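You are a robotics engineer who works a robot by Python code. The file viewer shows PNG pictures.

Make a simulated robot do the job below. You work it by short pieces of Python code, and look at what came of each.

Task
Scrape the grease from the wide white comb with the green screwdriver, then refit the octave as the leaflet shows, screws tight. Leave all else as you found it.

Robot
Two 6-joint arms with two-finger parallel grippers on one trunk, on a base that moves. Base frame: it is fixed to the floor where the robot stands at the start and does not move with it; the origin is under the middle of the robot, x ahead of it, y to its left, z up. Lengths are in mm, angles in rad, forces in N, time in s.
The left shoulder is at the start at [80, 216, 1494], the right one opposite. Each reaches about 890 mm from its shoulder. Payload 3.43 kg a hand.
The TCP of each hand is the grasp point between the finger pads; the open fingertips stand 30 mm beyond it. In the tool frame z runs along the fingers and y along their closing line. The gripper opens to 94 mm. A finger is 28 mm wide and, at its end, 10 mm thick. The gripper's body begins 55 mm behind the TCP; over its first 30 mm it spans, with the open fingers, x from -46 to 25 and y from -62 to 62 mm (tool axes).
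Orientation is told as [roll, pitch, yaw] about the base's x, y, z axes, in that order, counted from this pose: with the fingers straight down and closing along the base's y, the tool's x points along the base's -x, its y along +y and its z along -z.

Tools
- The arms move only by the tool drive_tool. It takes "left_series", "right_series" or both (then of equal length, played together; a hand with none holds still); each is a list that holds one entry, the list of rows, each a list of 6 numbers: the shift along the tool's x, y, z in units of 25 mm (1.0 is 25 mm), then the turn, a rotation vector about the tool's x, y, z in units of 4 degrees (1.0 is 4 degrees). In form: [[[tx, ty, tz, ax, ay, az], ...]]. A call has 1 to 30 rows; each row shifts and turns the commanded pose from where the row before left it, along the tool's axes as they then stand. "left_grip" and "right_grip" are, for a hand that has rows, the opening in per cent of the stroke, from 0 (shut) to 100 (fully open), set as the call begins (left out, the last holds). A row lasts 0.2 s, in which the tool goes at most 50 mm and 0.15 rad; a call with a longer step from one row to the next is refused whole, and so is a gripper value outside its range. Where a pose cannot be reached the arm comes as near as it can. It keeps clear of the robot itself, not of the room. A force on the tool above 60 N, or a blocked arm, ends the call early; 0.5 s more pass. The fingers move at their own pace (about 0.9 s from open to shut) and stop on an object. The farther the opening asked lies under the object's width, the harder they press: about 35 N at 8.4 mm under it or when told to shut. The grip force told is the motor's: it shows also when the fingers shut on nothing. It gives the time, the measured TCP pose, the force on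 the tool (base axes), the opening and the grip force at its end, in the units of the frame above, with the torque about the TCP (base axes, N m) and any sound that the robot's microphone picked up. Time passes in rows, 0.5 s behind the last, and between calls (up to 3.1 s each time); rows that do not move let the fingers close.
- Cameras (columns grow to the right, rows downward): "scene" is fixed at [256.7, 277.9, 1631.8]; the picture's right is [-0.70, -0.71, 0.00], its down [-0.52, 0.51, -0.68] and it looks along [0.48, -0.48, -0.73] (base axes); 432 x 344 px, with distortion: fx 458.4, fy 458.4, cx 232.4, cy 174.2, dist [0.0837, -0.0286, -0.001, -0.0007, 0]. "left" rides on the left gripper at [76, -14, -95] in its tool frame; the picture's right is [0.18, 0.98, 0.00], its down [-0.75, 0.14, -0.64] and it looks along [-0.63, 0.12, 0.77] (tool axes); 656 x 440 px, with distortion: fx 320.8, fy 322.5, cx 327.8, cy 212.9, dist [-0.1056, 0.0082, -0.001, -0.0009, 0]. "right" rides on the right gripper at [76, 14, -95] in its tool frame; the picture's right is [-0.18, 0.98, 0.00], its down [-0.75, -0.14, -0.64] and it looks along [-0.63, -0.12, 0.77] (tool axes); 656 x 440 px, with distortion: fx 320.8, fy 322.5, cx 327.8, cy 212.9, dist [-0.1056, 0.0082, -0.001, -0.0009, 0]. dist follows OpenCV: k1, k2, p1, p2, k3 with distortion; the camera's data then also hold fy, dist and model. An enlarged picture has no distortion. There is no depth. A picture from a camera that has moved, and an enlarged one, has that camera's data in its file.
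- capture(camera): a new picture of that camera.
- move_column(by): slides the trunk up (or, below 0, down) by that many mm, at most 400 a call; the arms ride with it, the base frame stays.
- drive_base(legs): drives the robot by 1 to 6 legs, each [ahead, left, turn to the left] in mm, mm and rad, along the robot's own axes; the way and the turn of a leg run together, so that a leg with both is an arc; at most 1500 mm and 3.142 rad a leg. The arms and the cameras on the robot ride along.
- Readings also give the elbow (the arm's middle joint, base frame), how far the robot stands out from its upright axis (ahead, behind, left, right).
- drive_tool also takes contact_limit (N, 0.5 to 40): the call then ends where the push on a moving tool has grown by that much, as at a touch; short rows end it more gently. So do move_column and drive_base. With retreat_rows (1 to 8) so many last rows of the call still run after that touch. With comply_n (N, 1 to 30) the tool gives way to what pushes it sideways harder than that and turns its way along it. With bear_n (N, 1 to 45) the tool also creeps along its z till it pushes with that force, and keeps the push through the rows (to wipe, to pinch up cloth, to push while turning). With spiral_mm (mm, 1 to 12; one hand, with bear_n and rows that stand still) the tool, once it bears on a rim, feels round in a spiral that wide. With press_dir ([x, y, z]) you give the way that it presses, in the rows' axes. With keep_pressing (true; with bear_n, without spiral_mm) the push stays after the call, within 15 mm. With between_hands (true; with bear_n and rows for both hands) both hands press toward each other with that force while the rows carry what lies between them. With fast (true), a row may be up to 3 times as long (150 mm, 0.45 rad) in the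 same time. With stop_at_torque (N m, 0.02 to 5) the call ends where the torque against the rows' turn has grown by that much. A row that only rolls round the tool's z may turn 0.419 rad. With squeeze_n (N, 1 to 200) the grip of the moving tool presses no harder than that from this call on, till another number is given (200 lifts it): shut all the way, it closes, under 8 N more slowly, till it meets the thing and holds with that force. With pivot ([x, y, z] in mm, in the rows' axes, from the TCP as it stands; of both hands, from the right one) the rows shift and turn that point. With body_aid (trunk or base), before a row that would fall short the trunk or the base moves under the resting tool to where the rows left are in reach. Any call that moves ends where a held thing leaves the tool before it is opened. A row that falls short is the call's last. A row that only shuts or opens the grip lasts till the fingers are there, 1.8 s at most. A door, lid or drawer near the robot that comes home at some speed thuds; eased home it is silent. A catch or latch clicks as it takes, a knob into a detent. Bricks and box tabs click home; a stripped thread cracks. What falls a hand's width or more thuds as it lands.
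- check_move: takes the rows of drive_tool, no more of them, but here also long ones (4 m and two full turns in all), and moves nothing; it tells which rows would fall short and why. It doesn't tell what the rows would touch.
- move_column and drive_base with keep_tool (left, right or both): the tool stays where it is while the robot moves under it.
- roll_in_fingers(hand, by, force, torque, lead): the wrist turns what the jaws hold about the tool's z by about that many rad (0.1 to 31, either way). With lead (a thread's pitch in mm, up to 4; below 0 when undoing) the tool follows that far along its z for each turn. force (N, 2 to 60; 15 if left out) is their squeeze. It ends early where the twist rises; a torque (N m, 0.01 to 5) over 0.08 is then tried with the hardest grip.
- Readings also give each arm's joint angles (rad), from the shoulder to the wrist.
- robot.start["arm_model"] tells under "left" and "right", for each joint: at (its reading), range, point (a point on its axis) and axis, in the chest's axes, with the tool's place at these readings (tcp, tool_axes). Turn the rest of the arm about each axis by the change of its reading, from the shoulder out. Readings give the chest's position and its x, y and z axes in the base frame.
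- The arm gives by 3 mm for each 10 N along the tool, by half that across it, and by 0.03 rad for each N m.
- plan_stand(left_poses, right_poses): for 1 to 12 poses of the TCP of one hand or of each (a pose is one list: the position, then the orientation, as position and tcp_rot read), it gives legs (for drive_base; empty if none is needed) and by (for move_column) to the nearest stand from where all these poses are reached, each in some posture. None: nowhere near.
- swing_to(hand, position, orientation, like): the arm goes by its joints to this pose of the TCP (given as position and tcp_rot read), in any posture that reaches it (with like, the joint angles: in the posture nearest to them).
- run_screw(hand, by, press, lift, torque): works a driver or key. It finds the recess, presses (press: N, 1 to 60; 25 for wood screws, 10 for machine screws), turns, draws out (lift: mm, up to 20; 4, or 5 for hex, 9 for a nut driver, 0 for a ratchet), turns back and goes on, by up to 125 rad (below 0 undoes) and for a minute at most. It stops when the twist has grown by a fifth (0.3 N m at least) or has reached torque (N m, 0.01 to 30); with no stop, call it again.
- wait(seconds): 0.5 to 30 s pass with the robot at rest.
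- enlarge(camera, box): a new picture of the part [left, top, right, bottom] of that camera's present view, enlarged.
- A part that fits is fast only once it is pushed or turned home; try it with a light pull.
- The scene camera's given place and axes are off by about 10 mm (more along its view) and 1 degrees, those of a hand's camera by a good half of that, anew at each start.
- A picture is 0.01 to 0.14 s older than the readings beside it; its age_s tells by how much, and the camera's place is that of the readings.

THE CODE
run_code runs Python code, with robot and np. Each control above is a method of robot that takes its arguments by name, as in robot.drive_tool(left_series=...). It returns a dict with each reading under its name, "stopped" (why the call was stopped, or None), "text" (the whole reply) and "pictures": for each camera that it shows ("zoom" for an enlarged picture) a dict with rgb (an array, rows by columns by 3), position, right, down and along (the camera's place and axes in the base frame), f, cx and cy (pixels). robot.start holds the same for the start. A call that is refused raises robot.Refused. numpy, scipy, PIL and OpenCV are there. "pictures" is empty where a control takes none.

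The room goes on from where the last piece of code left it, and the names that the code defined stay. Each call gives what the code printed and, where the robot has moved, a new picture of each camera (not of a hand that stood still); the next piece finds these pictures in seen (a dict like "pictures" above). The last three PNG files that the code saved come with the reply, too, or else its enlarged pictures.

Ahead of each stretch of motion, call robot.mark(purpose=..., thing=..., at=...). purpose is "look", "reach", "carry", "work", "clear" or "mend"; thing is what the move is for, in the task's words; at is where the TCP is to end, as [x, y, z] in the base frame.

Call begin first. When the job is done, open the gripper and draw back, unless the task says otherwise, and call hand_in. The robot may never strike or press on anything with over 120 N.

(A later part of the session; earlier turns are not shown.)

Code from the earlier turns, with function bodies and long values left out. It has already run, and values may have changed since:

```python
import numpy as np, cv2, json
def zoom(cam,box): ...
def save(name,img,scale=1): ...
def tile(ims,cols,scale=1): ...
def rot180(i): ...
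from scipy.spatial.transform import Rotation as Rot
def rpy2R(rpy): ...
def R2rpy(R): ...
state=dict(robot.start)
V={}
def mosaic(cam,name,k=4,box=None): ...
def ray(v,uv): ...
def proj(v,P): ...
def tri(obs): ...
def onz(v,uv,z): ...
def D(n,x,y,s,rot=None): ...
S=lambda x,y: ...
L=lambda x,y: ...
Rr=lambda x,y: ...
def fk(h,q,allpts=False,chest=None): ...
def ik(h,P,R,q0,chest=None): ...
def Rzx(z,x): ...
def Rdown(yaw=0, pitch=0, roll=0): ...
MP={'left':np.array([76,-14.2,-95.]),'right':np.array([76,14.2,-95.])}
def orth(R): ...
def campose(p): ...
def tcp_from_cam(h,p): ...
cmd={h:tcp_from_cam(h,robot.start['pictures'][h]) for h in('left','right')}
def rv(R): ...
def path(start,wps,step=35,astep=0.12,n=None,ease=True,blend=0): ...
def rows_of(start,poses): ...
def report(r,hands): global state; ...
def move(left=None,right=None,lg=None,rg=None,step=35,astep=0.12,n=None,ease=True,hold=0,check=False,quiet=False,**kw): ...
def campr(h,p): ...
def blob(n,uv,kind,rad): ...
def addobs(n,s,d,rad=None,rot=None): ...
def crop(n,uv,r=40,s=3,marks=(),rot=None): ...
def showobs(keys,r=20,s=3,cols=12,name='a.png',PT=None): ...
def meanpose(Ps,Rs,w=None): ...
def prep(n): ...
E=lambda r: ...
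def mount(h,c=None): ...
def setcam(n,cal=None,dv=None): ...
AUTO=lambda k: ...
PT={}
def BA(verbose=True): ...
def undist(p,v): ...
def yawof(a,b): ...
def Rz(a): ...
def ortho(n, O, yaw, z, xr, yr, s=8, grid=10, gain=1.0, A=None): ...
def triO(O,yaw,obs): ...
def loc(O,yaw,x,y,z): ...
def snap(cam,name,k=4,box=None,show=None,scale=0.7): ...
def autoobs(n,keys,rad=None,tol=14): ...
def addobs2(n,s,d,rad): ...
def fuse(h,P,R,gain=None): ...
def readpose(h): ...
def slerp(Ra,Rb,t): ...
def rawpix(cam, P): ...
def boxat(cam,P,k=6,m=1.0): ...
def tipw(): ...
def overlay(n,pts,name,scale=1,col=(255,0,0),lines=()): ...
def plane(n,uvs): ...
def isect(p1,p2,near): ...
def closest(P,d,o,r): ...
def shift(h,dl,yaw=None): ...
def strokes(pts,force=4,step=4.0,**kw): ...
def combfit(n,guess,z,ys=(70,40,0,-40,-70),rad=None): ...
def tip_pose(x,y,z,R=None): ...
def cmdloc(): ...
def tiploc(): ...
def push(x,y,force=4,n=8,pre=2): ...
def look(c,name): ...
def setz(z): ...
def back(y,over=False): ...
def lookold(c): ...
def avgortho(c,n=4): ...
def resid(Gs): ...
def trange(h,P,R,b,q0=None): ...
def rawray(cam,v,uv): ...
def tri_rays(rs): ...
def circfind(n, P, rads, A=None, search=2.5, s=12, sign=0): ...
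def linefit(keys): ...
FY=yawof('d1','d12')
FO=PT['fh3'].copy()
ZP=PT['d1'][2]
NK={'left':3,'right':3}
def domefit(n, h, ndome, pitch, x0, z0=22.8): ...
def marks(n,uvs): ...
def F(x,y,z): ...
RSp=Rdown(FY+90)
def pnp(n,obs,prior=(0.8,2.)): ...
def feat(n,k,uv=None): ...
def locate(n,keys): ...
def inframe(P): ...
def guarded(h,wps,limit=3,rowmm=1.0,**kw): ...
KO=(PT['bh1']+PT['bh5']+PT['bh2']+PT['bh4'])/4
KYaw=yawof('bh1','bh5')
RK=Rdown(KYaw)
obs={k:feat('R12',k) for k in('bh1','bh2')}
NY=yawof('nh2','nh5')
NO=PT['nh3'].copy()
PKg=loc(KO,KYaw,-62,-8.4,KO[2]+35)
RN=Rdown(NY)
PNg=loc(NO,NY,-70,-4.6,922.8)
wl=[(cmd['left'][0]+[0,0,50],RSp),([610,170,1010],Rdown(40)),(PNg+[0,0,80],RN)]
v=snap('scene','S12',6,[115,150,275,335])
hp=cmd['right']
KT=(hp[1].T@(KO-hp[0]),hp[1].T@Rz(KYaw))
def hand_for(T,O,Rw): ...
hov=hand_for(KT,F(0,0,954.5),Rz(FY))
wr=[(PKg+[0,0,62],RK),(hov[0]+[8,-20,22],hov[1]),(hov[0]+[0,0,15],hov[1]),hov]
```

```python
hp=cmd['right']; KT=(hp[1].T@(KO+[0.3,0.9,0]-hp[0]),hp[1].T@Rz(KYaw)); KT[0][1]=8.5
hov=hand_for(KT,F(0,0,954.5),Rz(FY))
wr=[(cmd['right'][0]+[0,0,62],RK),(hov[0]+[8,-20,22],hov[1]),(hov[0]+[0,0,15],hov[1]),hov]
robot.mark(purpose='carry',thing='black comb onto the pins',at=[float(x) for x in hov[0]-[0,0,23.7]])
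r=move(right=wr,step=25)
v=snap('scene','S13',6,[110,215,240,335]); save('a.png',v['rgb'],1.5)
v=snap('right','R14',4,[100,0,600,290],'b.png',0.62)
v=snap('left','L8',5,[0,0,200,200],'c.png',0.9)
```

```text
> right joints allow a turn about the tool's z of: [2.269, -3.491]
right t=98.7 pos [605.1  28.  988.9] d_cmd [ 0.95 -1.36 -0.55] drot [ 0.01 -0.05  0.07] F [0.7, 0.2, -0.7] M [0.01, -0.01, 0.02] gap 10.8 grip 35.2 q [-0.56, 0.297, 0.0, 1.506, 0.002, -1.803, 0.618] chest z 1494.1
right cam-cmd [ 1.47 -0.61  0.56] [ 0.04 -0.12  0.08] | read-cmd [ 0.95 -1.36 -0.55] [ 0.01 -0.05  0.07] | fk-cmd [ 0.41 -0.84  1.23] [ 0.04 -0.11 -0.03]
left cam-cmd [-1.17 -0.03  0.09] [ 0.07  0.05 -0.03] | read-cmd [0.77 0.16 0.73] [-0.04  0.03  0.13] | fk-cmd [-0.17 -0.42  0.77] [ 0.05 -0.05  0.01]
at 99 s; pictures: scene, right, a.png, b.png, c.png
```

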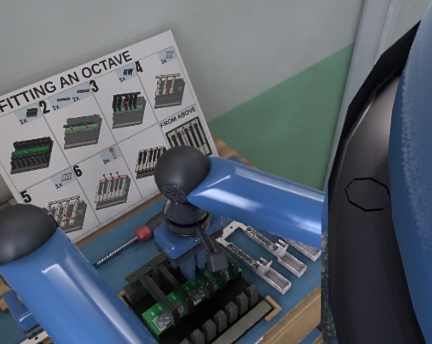

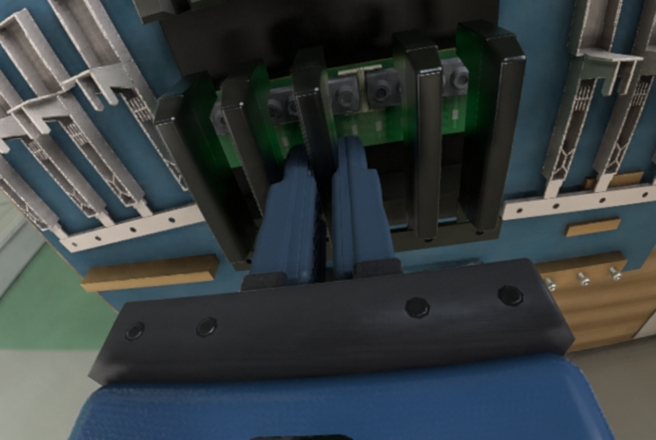

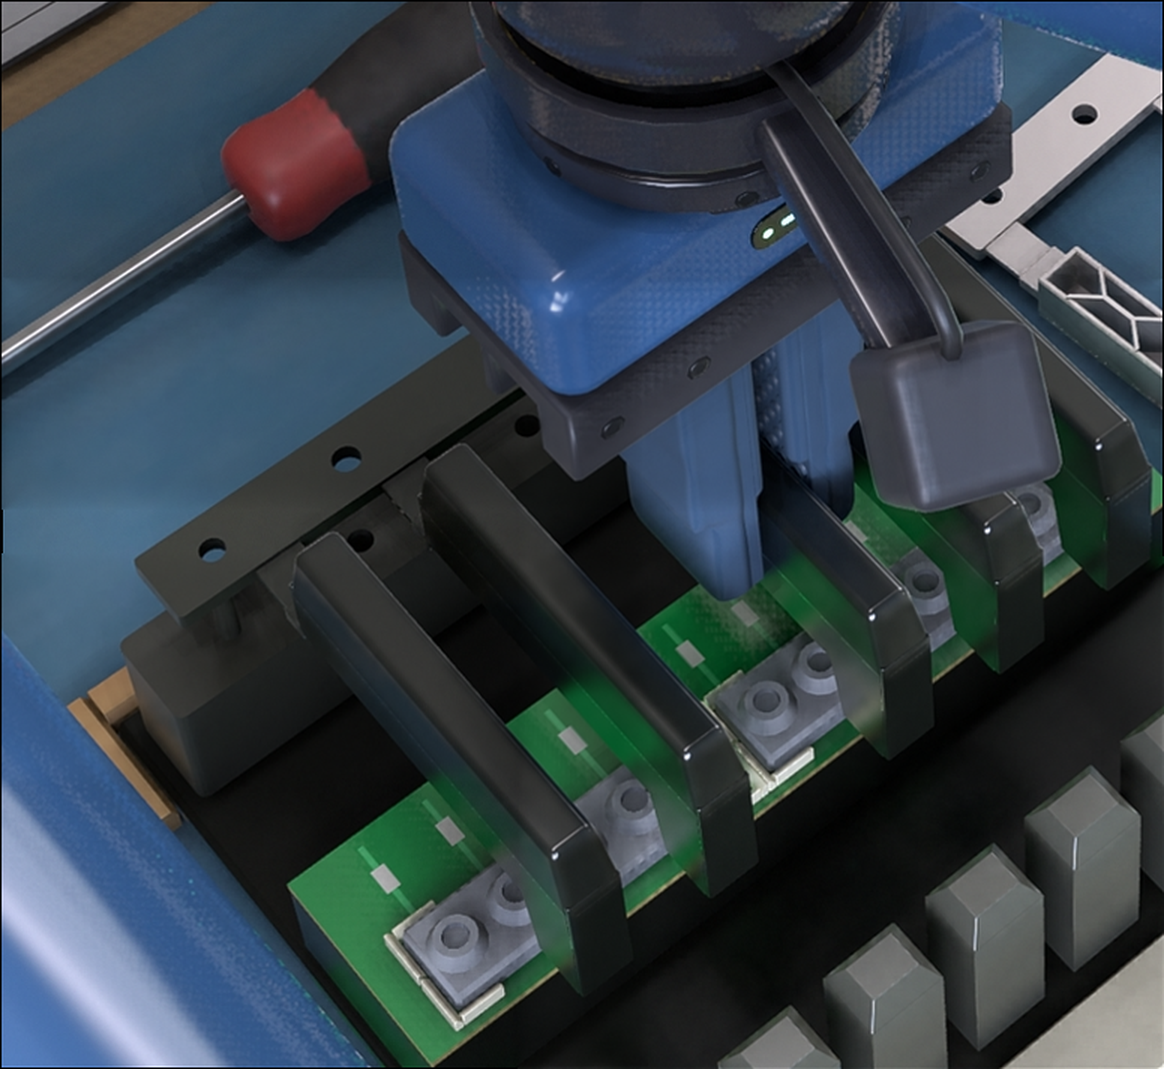

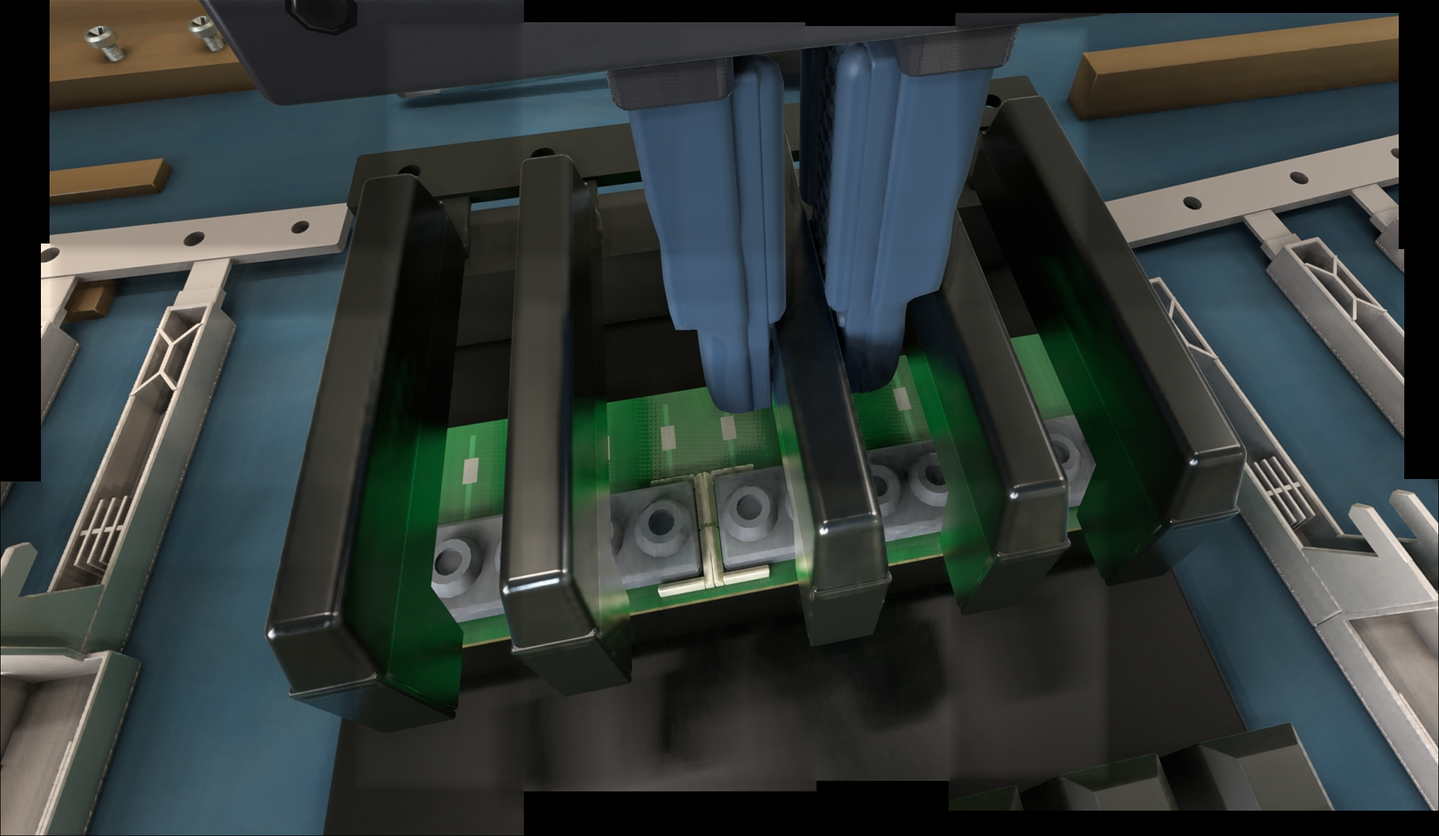

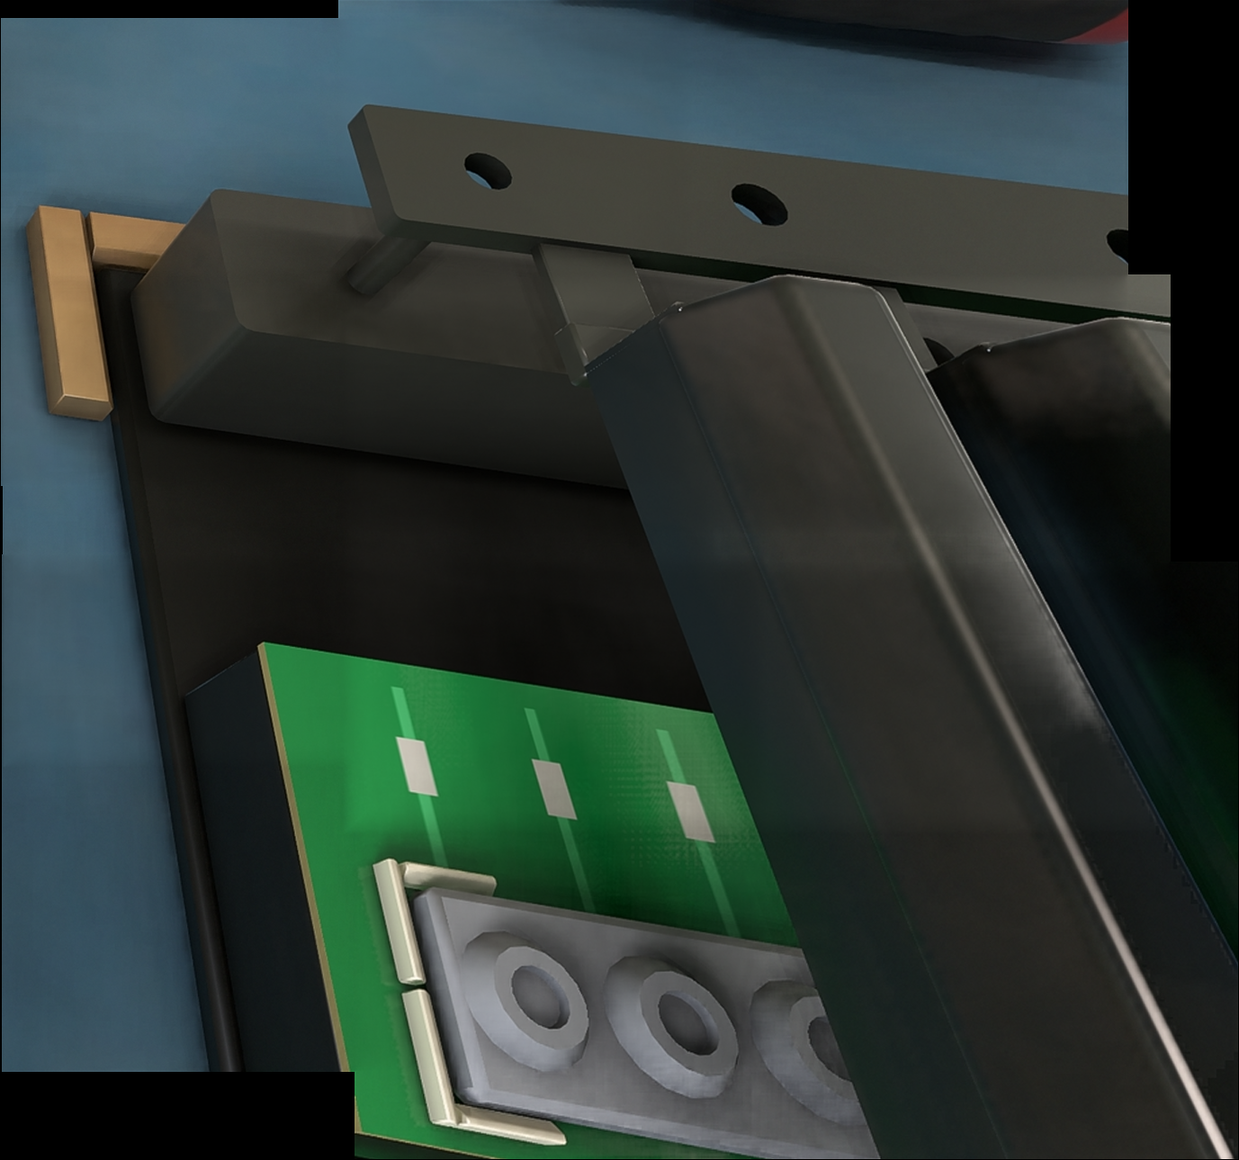

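```python
V['L8']['hand0']=V['L7']['hand']; pnp('L8',{k:feat('L8',k) for k in('d1','d2','d3')},prior=(0.15,0.5))
def hole3d(views,P,r,it=2):
    for _ in range(it):
        obs=[(n,circfind(n,P,[r],search=3,sign=1)[0]) for n in views]; P,e=tri(obs)
    return P,e
H={}
for y,r_ in((70,2.5),(40,2.8)):
    H[y],e=hole3d(['S13','L8'],F(0,y,954.5),r_); print(y,inframe(H[y]),e)
obs={k:feat('R14',k) for k in('d3','d5','d6','d8','nh4','nh5')}; hp=pnp('R14',obs)
print('by hand:',[inframe(hp[0]+hp[1]@(KT[0]+KT[1]@[0,y,0])) for y in(70,40,-70)])
save('a.png',np.vstack([ortho(n,FO,FY,954.5,(-15,15),(-90,90),s=8.5,grid=5,gain=2) for n in('S13','L8','R14')]))
```

```text
L8 pnp res {'d1': 0.3, 'd2': 0.2, 'd3': 0.3} hand-cmd [-0.1   0.01 -0.17] [-0.02  0.05  0.06]
70 [ -0.17  69.23 954.99] [0.07, 0.07]
40 [ -0.16  39.2  954.97] [0.09, 0.09]
R14 pnp res {'d3': 1.9, 'd5': 4.6, 'd6': 4.8, 'd8': 3.3, 'nh4': 0.2, 'nh5': 0.2} hand-cmd [ 2.38 -1.51 -2.96] [ 0.45 -0.51  0.53]
by hand: [array([  2.02,  69.49, 952.72]), array([  2.3 ,  39.5 , 952.47]), array([  3.32, -70.49, 951.55])]
at 99 s; pictures: a.png
```

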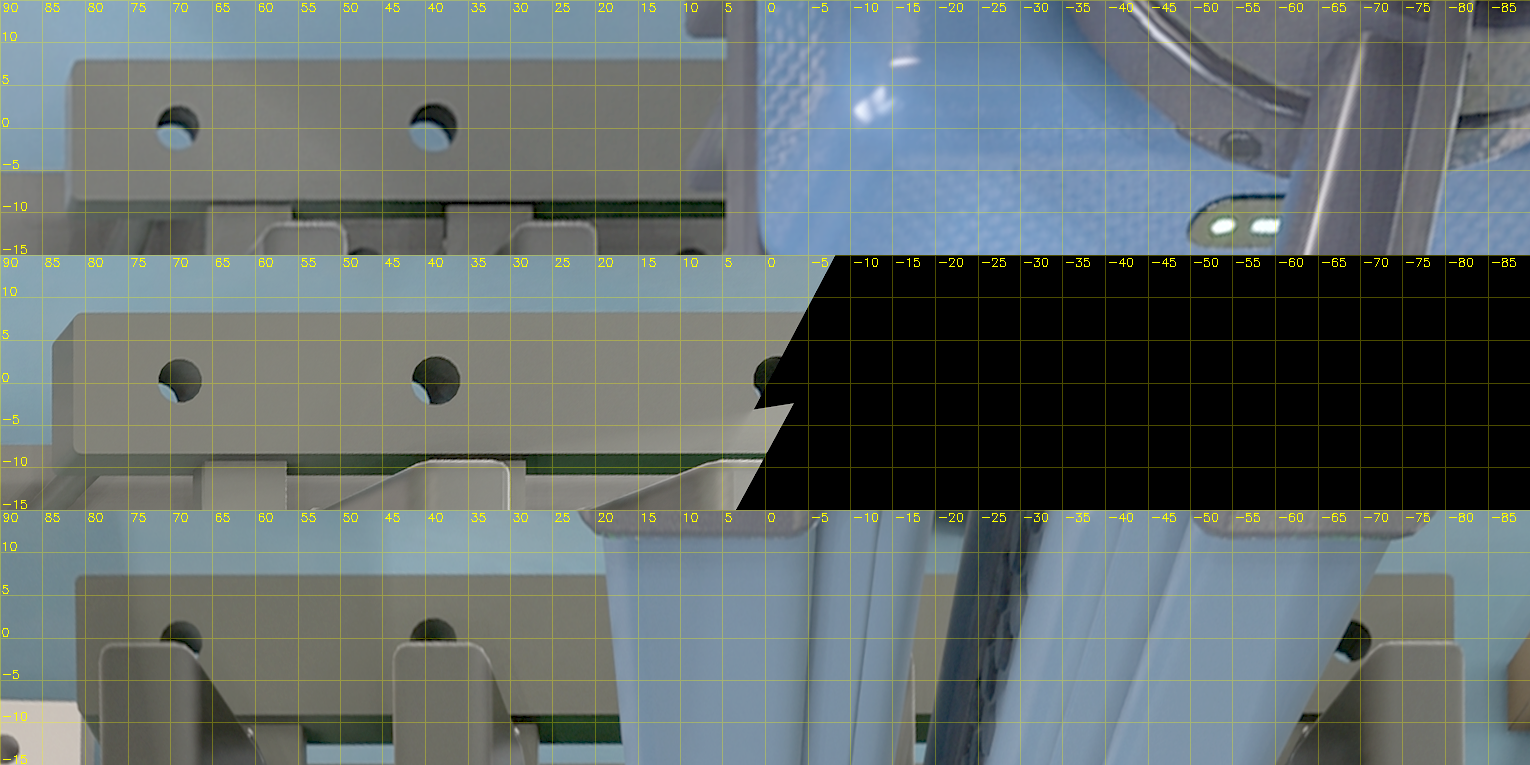

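```python
a=cmd['right']; d=Rz(FY)@[0.15,0.8,0]
r=guarded('right',[(a[0]+d+[0,0,-2.5],a[1]),(a[0]+d+[0,0,-24.5],a[1])],4,1.6)
print(a[0]-cmd['right'][0])
v=snap('scene','S14',6,[110,225,200,310]); v=snap('left','L9',5,[0,40,200,200],'c.png',0.9); V['L9']['hand']=V['L8']['hand']; setcam('L9')
z=955-(a[0][2]-cmd['right'][0][2])
for y,r_ in((70,2.5),(40,2.8)):
    H[y],e=hole3d(['S14','L9'],F(0,y,z),r_); print(y,inframe(H[y]),e)
```

```text
> right joints allow a turn about the tool's z of: [2.269, -3.491]
right t=102.2 pos [606.7  29.7 965.4] d_cmd [ 2.35 -0.45  0.45] drot [ 0.01 -0.05  0.01] F [-0.8, 0.7, -0.7] M [-0.03, -0.01, -0.04] gap 10.8 grip 35.4 q [-0.562, 0.295, 0.0, 1.431, 0.002, -1.728, 0.62] chest z 1494.1
[-0.2  -0.79 24.5 ]
left cam-cmd [-1.36  0.06  0.1 ] [ 0.06  0.05 -0.03] | read-cmd [0.57 0.36 0.83] [-0.04  0.03  0.13] | fk-cmd [-0.57 -0.22  0.77] [ 0.05 -0.05  0.01]
70 [  0.65  70.37 930.61] [0.16, 0.16]
40 [  0.52  40.5  930.92] [0.13, 0.13]
at 102 s; pictures: scene, right, c.png
```

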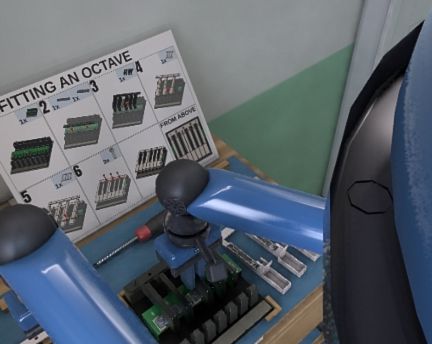

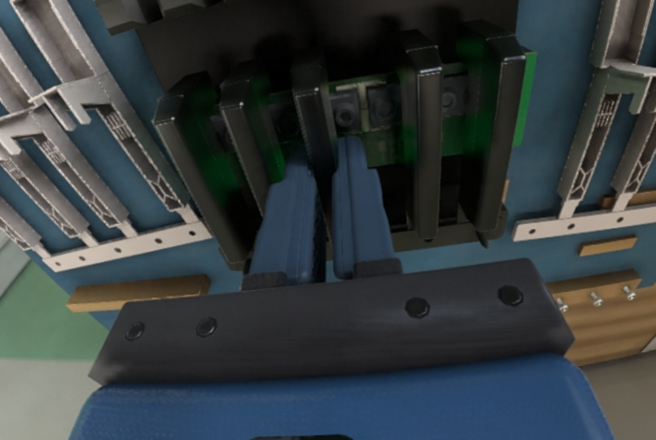

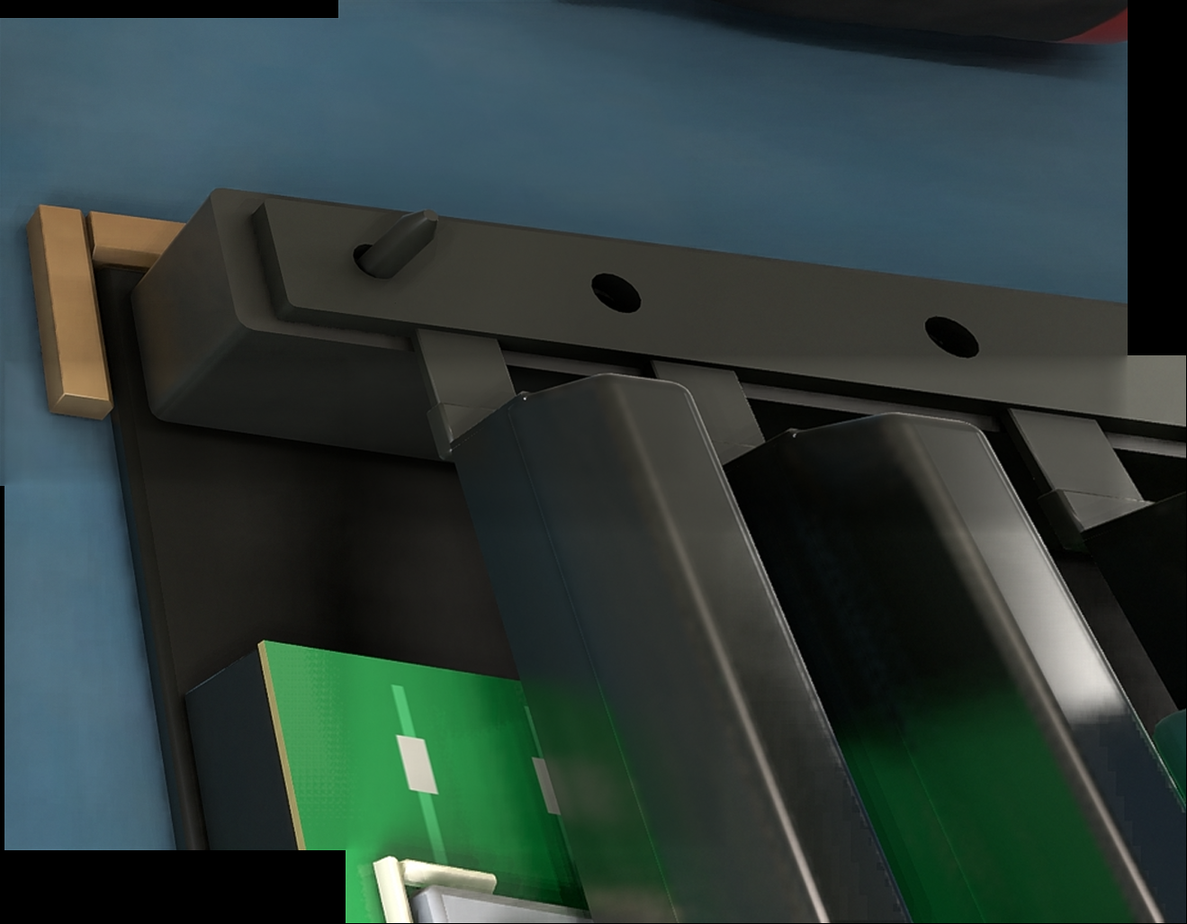

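```python
r=move(right=[shift('right',[-0.45,-0.4,-0.3])],n=2,ease=False,hold=4,bear_n=3)
v=snap('scene','S14',6,[110,225,200,310]); v=snap('left','L9',5,[0,40,200,200],'c.png',0.9); V['L9']['hand']=V['L8']['hand']; setcam('L9')
for y,r_ in((70,2.5),(40,2.8),(0,2.8)):
    H[y],e=hole3d(['S14','L9'],F(0,y,930.6),r_); print(y,inframe(H[y]),e)
```

```text
> right joints allow a turn about the tool's z of: [2.269, -3.491]
right t=103.6 pos [606.6  29.5 965.3] d_cmd [ 2.72 -0.27  0.65] drot [ 0.01 -0.05  0.01] F [0.7, 0.7, 3.3] M [-0.04, 0.07, -0.03] gap 10.8 grip 35.8 q [-0.56, 0.295, 0.0, 1.433, 0.002, -1.728, 0.618] chest z 1494.2
left cam-cmd [-1.45  0.24  0.  ] [ 0.04  0.04 -0.03] | read-cmd [0.47 0.56 0.73] [-0.04  0.03  0.13] | fk-cmd [-0.57  0.08  0.87] [ 0.05 -0.05  0.01]
70 [  0.17  70.41 931.23] [0.14, 0.14]
40 [  0.22  40.42 931.22] [0.15, 0.15]
0 [ -3.78   6.22 936.47] [0.67, 0.67]
at 104 s; pictures: scene, c.png
```

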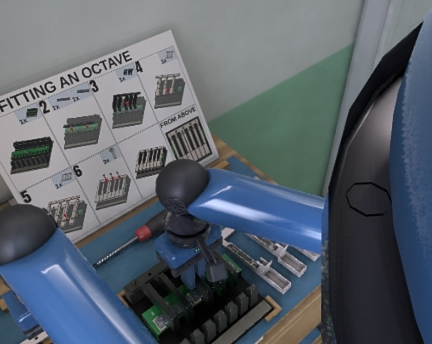

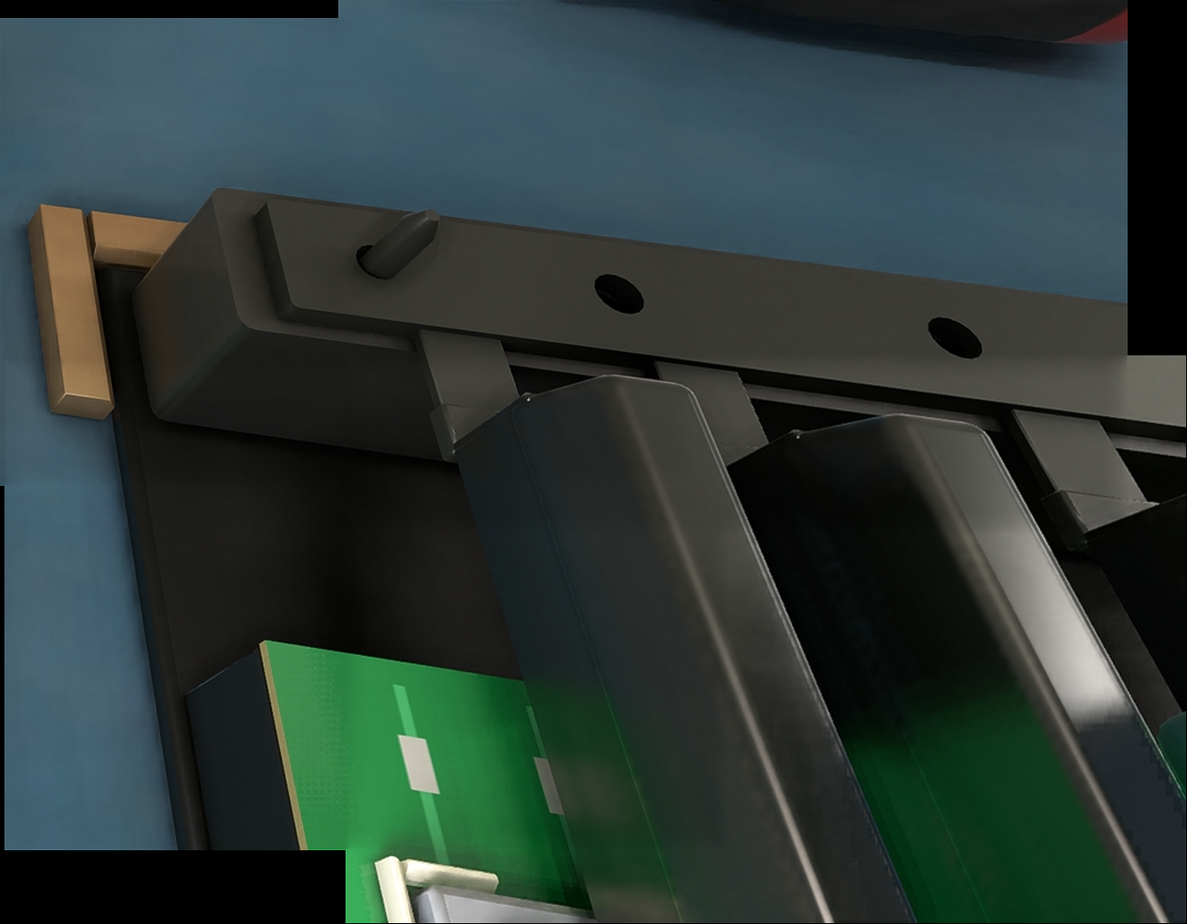

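```python
robot.mark(purpose='clear',thing='black comb',at=[630,-70,1120])
r=move(right=[cmd['right']],n=1,rg=18,quiet=True)
cmd['right']=(cmd['right'][0]+[1.2,-0.4,0],cmd['right'][1])
TS=4.3
RX=lambda a:Rot.from_euler('x',a,degrees=True).as_matrix()
Ncomb=(NO-[0,0,TS],Rz(NY)@RX(180))
PNg=loc(NO,NY,-70,-4.6,922.8)
NT=(RN.T@(Ncomb[0]-PNg),RN.T@Ncomb[1]); print('narrow comb in left tool',NT)
HL=(np.array([560,60,1100.]),Rdown(0,0,-90))
def comp(H,T): return (H[0]+H[1]@T[0],H[1]@T[1])
Cw=comp(HL,NT); print(Cw)
def spinegrip(C,y,yaw,depth=3.7,back=0):
    R=C[1]@Rdown(yaw); return (C[0]+C[1]@[-0.2,y,30-depth+back],R)
HR=spinegrip(Cw,26,-90); HRpre=spinegrip(Cw,26,-90,back=45); print(HR,HRpre[0])
wr=[(cmd['right'][0]+[0,0,45],cmd['right'][1]),([620,-30,1060],slerp(cmd['right'][1],HR[1],0.35)),(HRpre[0]+[0,-30,0],HR[1])]
wl=[(PNg+[0,0,40],RN),(PNg,RN)]
move(left=wl,right=wr,check=True)
q=state['right_joint angles']
for p,R in path(cmd['right'],wr)[::3]:
    q,e=ik('right',p,R,q); print(p,q,round(e,1),'cam',p+R@MP['right'],'tip',p+R[:,2]*30)
print(ik('left',*HL,state['left_joint angles']))
```

```text
narrow comb in left tool (array([-70.  ,   4.6 ,  24.11]), array([[-1.,  0.,  0.],
       [ 0., -1., -0.],
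       [ 0., -0.,  1.]]))
(array([ 630.  ,   35.89, 1095.4 ]), array([[ 1., -0., -0.],
       [ 0., -0., -1.],
       [-0.,  1., -0.]]))
(array([ 629.8 ,    9.59, 1121.4 ]), array([[-0.,  1.,  0.],
       [-0., -0.,  1.],
       [ 1.,  0.,  0.]])) [ 629.8   -35.41 1121.4 ]
21 rows: right hand would fall short: row 8 (row 8: joint 5 at its end (1 is at the shoulder); short by 8.0 mm and 0.052 rad; another posture of the arm reaches the last pose; with body_aid the robot looks for a place from which the rows are in reach)
[605.08  29.37 976.43] [-0.56  0.3   0.    1.46  0.   -1.76  0.62] 0.0 cam [ 530.27   47.81 1071.65] tip [604.99  29.4  946.43]
[ 609.28   12.64 1023.84] [-0.45  0.32  0.    1.57  0.18 -1.93  0.68] 0.0 cam [ 547.91   26.72 1128.91] tip [605.99  16.5  994.28]
[ 616.44  -15.85 1048.  ] [-0.27  0.34  0.    1.56  0.48 -2.01  0.83] 0.7 cam [ 578.44  -15.09 1164.44] tip [ 609.02   -5.02 1021.03]
[ 621.27  -34.61 1067.99] [-0.13  0.34  0.    1.51  0.77 -2.01  1.01] 4.4 cam [ 604.87  -53.18 1187.94] tip [ 611.8   -16.94 1045.67]
[ 623.81  -43.76 1083.85] [-0.02  0.33  0.    1.45  1.04 -1.98  1.2 ] 0.0 cam [ 624.68  -85.39 1199.04] tip [ 614.61  -20.22 1067.69]
[ 626.34  -52.91 1099.72] [ 0.06  0.29  0.    1.42  1.29 -1.89  1.38] 0.0 cam [ 638.13 -118.58 1202.43] tip [ 619.71  -25.14 1090.48]
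[ 628.87  -62.06 1115.58] [ 0.12  0.21  0.    1.43  1.5  -1.76  1.56] 0.0 cam [ 643.91 -149.92 1199.59] tip [ 626.8   -32.22 1113.23]
(array([ 0.14, -0.02,  0.  ,  1.61,  1.57, -1.71,  0.02]), np.float64(3.0499276071863134e-13))
at 104 s; pictures: scene, right
```

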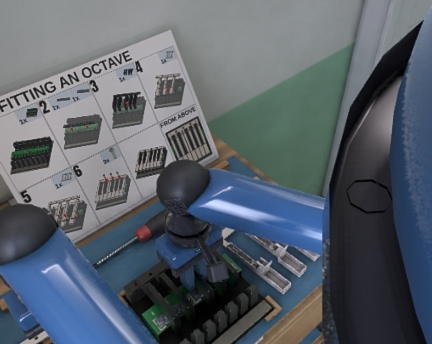

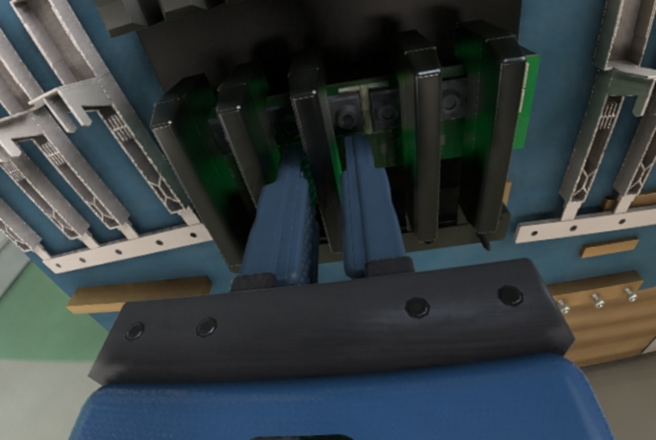

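```python
def fwd(R,a): return Rot.from_euler('y',-a,degrees=True).as_matrix()@R
def margins(h,wps,start=None,q=None,every=2,verbose=False):
    q=state[h+'_joint angles'] if q is None else q; Q=[];err=0
    for p,R in path(start or cmd[h],wps)[::-1][::every][::-1]:
        q,e=ik(h,p,R,q,chest=np.array(state['chest position'])); Q.append(q); err=max(err,e)
        if verbose: print(p,q,round(e,1))
    Q=np.array(Q); print(h,'err',round(err,1),'min',Q.min(0),'max',Q.max(0)); return Q[-1]
HL=(np.array([575,60,1085.]),Rdown(0,0,-90)); Cw=comp(HL,NT)
HR=spinegrip(Cw,26,-90); HRpre=spinegrip(Cw,26,-90,back=45)
wr=[(cmd['right'][0]+[0,0,45],cmd['right'][1]),([645,-20,1045],fwd(slerp(cmd['right'][1],HR[1],0.35),14)),(HRpre[0]+[0,-20,0],HR[1])]
margins('right',wr); move(left=wl,right=wr,check=True)
robot.mark(purpose='reach',thing='narrow white comb',at=[float(x) for x in PNg])
r=move(left=wl,right=wr,lg=22)
r=move(left=[cmd['left']],n=1,lg=0,squeeze_n=200)
v=snap('left','L10',4,[0,0,560,290],'a.png',0.6)
v=snap('scene','S15',6,[110,225,260,335],'b.png',1.3)
```

```text
right err 0.0 min [-0.56  0.22  0.    1.33  0.   -1.86  0.62] max [ 0.1   0.33  0.    1.59  1.57 -1.68  1.56]
21 rows: every row is in reach
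  > left joints allow a turn about the tool's z of: [2.793, -2.967]
  > right joints allow a turn about the tool's z of: [1.396, -4.538]
left t=109.1 pos [647.4 226.8 923.7] d_cmd [ 1.15 -0.09  0.9 ] drot [ 0.04 -0.23  0.02] F [-0.1, -0.7, -0.5] M [-0.01, -0.01, -0.01] gap 20.3 grip 0.1 q [0.026, 0.208, 0.0, 1.421, 0.002, -1.625, -0.11] chest z 1494.1
right t=109.1 pos [ 643.8  -54.8 1106.3] d_cmd [-1.    0.61 -0.1 ] drot [-0.21 -0.26  0.33] F [1.7, 0.2, 0.0] M [0.01, 0.01, -0.02] gap 16.8 grip 0.1 q [0.105, 0.215, 0.0, 1.344, 1.566, -1.677, 1.555] chest z 1494.1
  > left joints allow a turn about the tool's z of: [2.793, -2.967]
left t=109.8 pos [647.7 226.7 923.4] d_cmd [ 1.45 -0.19  0.6 ] drot [-0.02 -0.23  0.02] F [0.5, -1.0, 0.3] M [-0.01, 0.01, 0.0] gap 11.3 grip 35.3 q [0.026, 0.209, 0.0, 1.419, 0.002, -1.625, -0.11] chest z 1494.1
left cam-cmd [-0.17 -0.05  0.77] [-0.15 -0.22 -0.03] | read-cmd [ 1.45 -0.19  0.6 ] [-0.02 -0.23  0.02] | fk-cmd [ 0.34 -0.34  1.02] [-0.11 -0.2  -0.05]
at 110 s; pictures: scene, right, left, a.png, b.png
```

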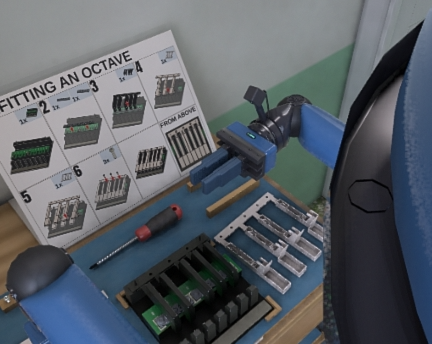

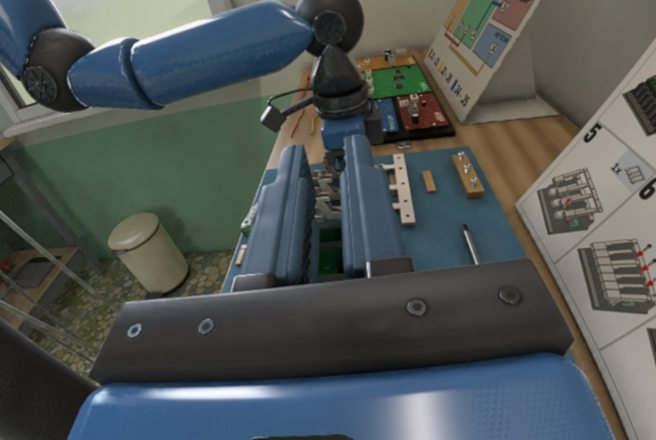

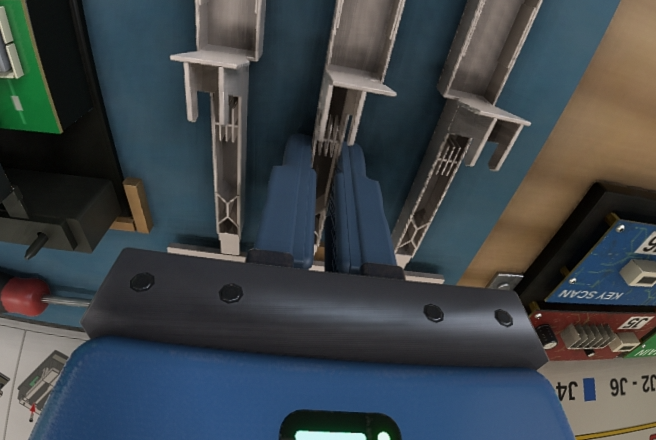

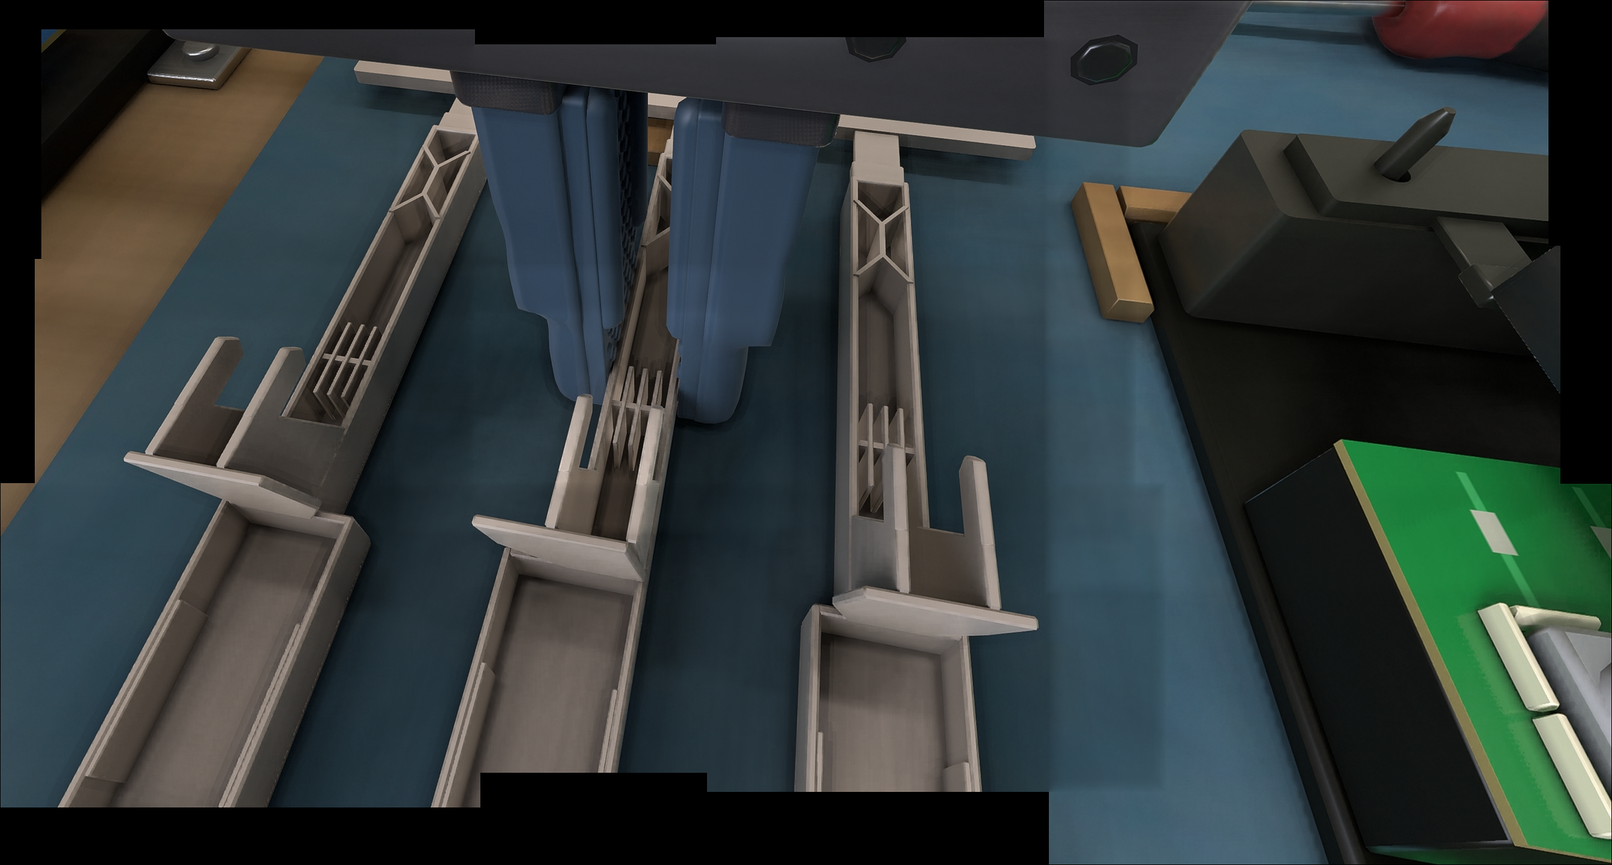

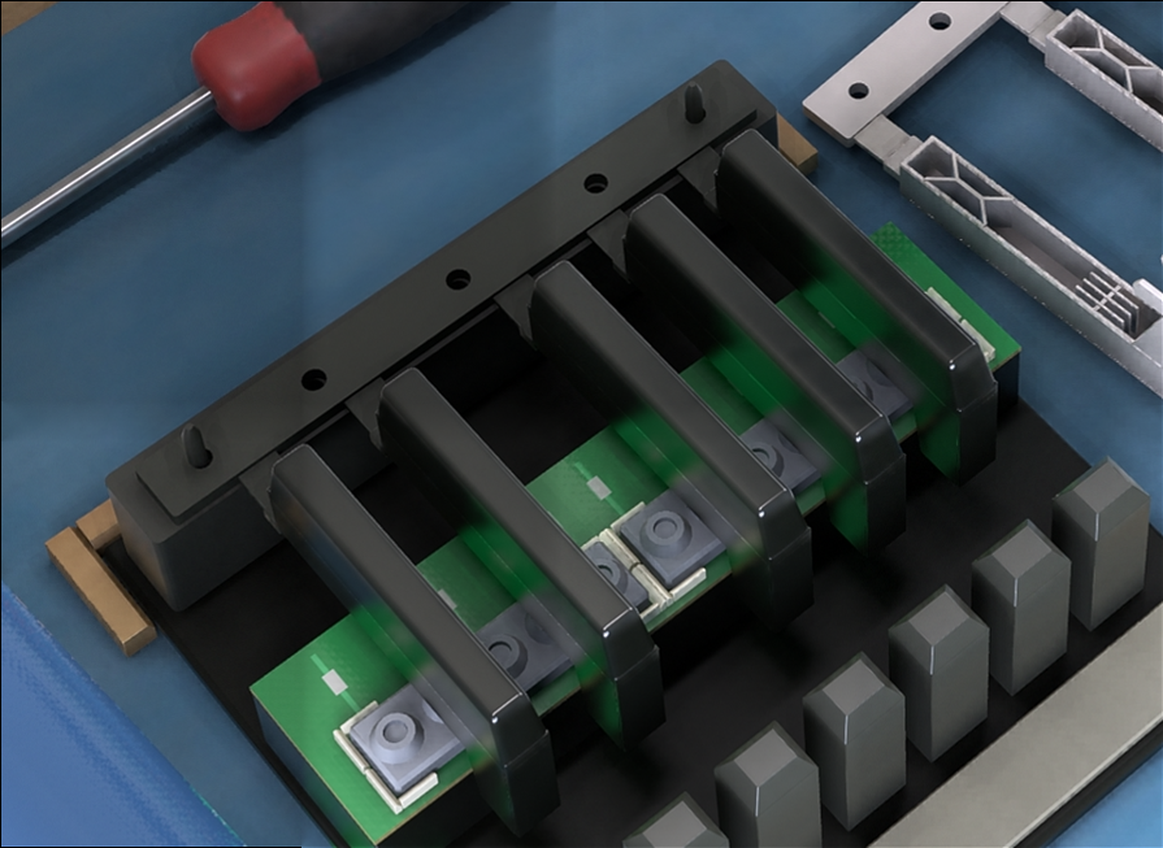

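```python
for y in(40,0,-40): print(y,inframe(circfind('S15',F(0,y,931.1),[2.8],sign=1)[1]))
fuse('left',*V['L10']['hand0'],gain=0.5)
hp=cmd['left']; NT=(hp[1].T@(Ncomb[0]-hp[0]),hp[1].T@Ncomb[1]); NT[0][1]=4.6; print(NT[0])
wl=[(cmd['left'][0]+[0,0,70],RN),([630,200,1045],fwd(slerp(RN,HL[1],0.3),10)),([595,120,1080],fwd(slerp(RN,HL[1],0.85),3)),HL]
margins('left',wl)
pts=np.array([[8,82,0],[8,-82,0],[-166,58,8],[-166,-58,8],[-119,58,-30],[-119,-58,-30]])
print('lowest',[round(min((comp(H_,NT)[0]+pts@comp(H_,NT)[1].T)[:,2])) for H_ in path(cmd['left'],wl)])
print('y min',[round(min((comp(H_,NT)[0]+pts@comp(H_,NT)[1].T)[:,1])) for H_ in path(cmd['left'],wl)])
move(left=wl,check=True)
```

```text
40 [ -0.53  39.22 931.1 ]
0 [ -0.28  -0.77 931.1 ]
-40 [  0.03 -40.75 931.1 ]
[-69.63   4.6   24.59]
left err 0.0 min [ 0.03  0.03  0.    1.51  0.   -1.88 -0.13] max [ 0.27  0.21  0.    1.81  1.57 -1.71 -0.03]
lowest [902, 928, 961, 962, 964, 967, 970, 972, 974, 977, 981, 986, 990, 992, 995, 996, 997, 998]
y min [143, 143, 143, 135, 127, 121, 117, 110, 103, 97, 92, 87, 83, 80, 77, 53, 36, 28]
18 rows: every row is in reach
at 110 s; pictures: scene
```

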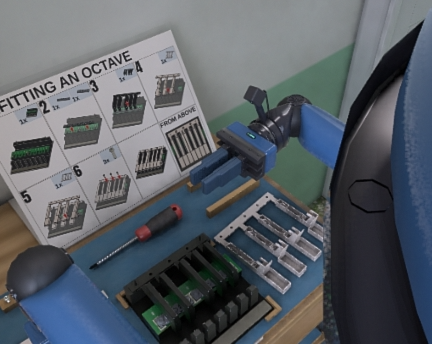

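```python
for k in('d1','d5'): print(k,inframe(onz('S15',feat('S15',k),ZP)),inframe(PT[k]))
pnp('L10',{'d1':feat('L10','d1')},prior=(0.5,1.0))
A=Rz(FY)@np.array([[0,0,1],[0,1,0],[-1,0,0.]]).T
save('a.png',np.vstack([np.hstack([ortho(n,FO,FY,931.1,(-16,16),(55,95),s=18,grid=2,gain=2) for n in('S15','L10')]),np.hstack([ortho(n,FO,FY,931.1,(-16,16),(55,95),s=18,grid=2,gain=2) for n in('S14','L9')])]))
save('b.png',ortho('S15',FO,FY,931.1+26.5,(-115,-15),(-80,80),s=9,grid=5,gain=2))
```

```text
d1 [-59.06  75.48 920.8 ] [-59.07  75.74 920.8 ]
d5 [-54.8   18.84 920.8 ] [-59.09  18.48 920.81]
L10 pnp res {'d1': 0.0} hand-cmd [ 0.24  0.45 -0.25] [-0.03 -0.12 -0.01]
at 110 s; pictures: a.png, b.png
```

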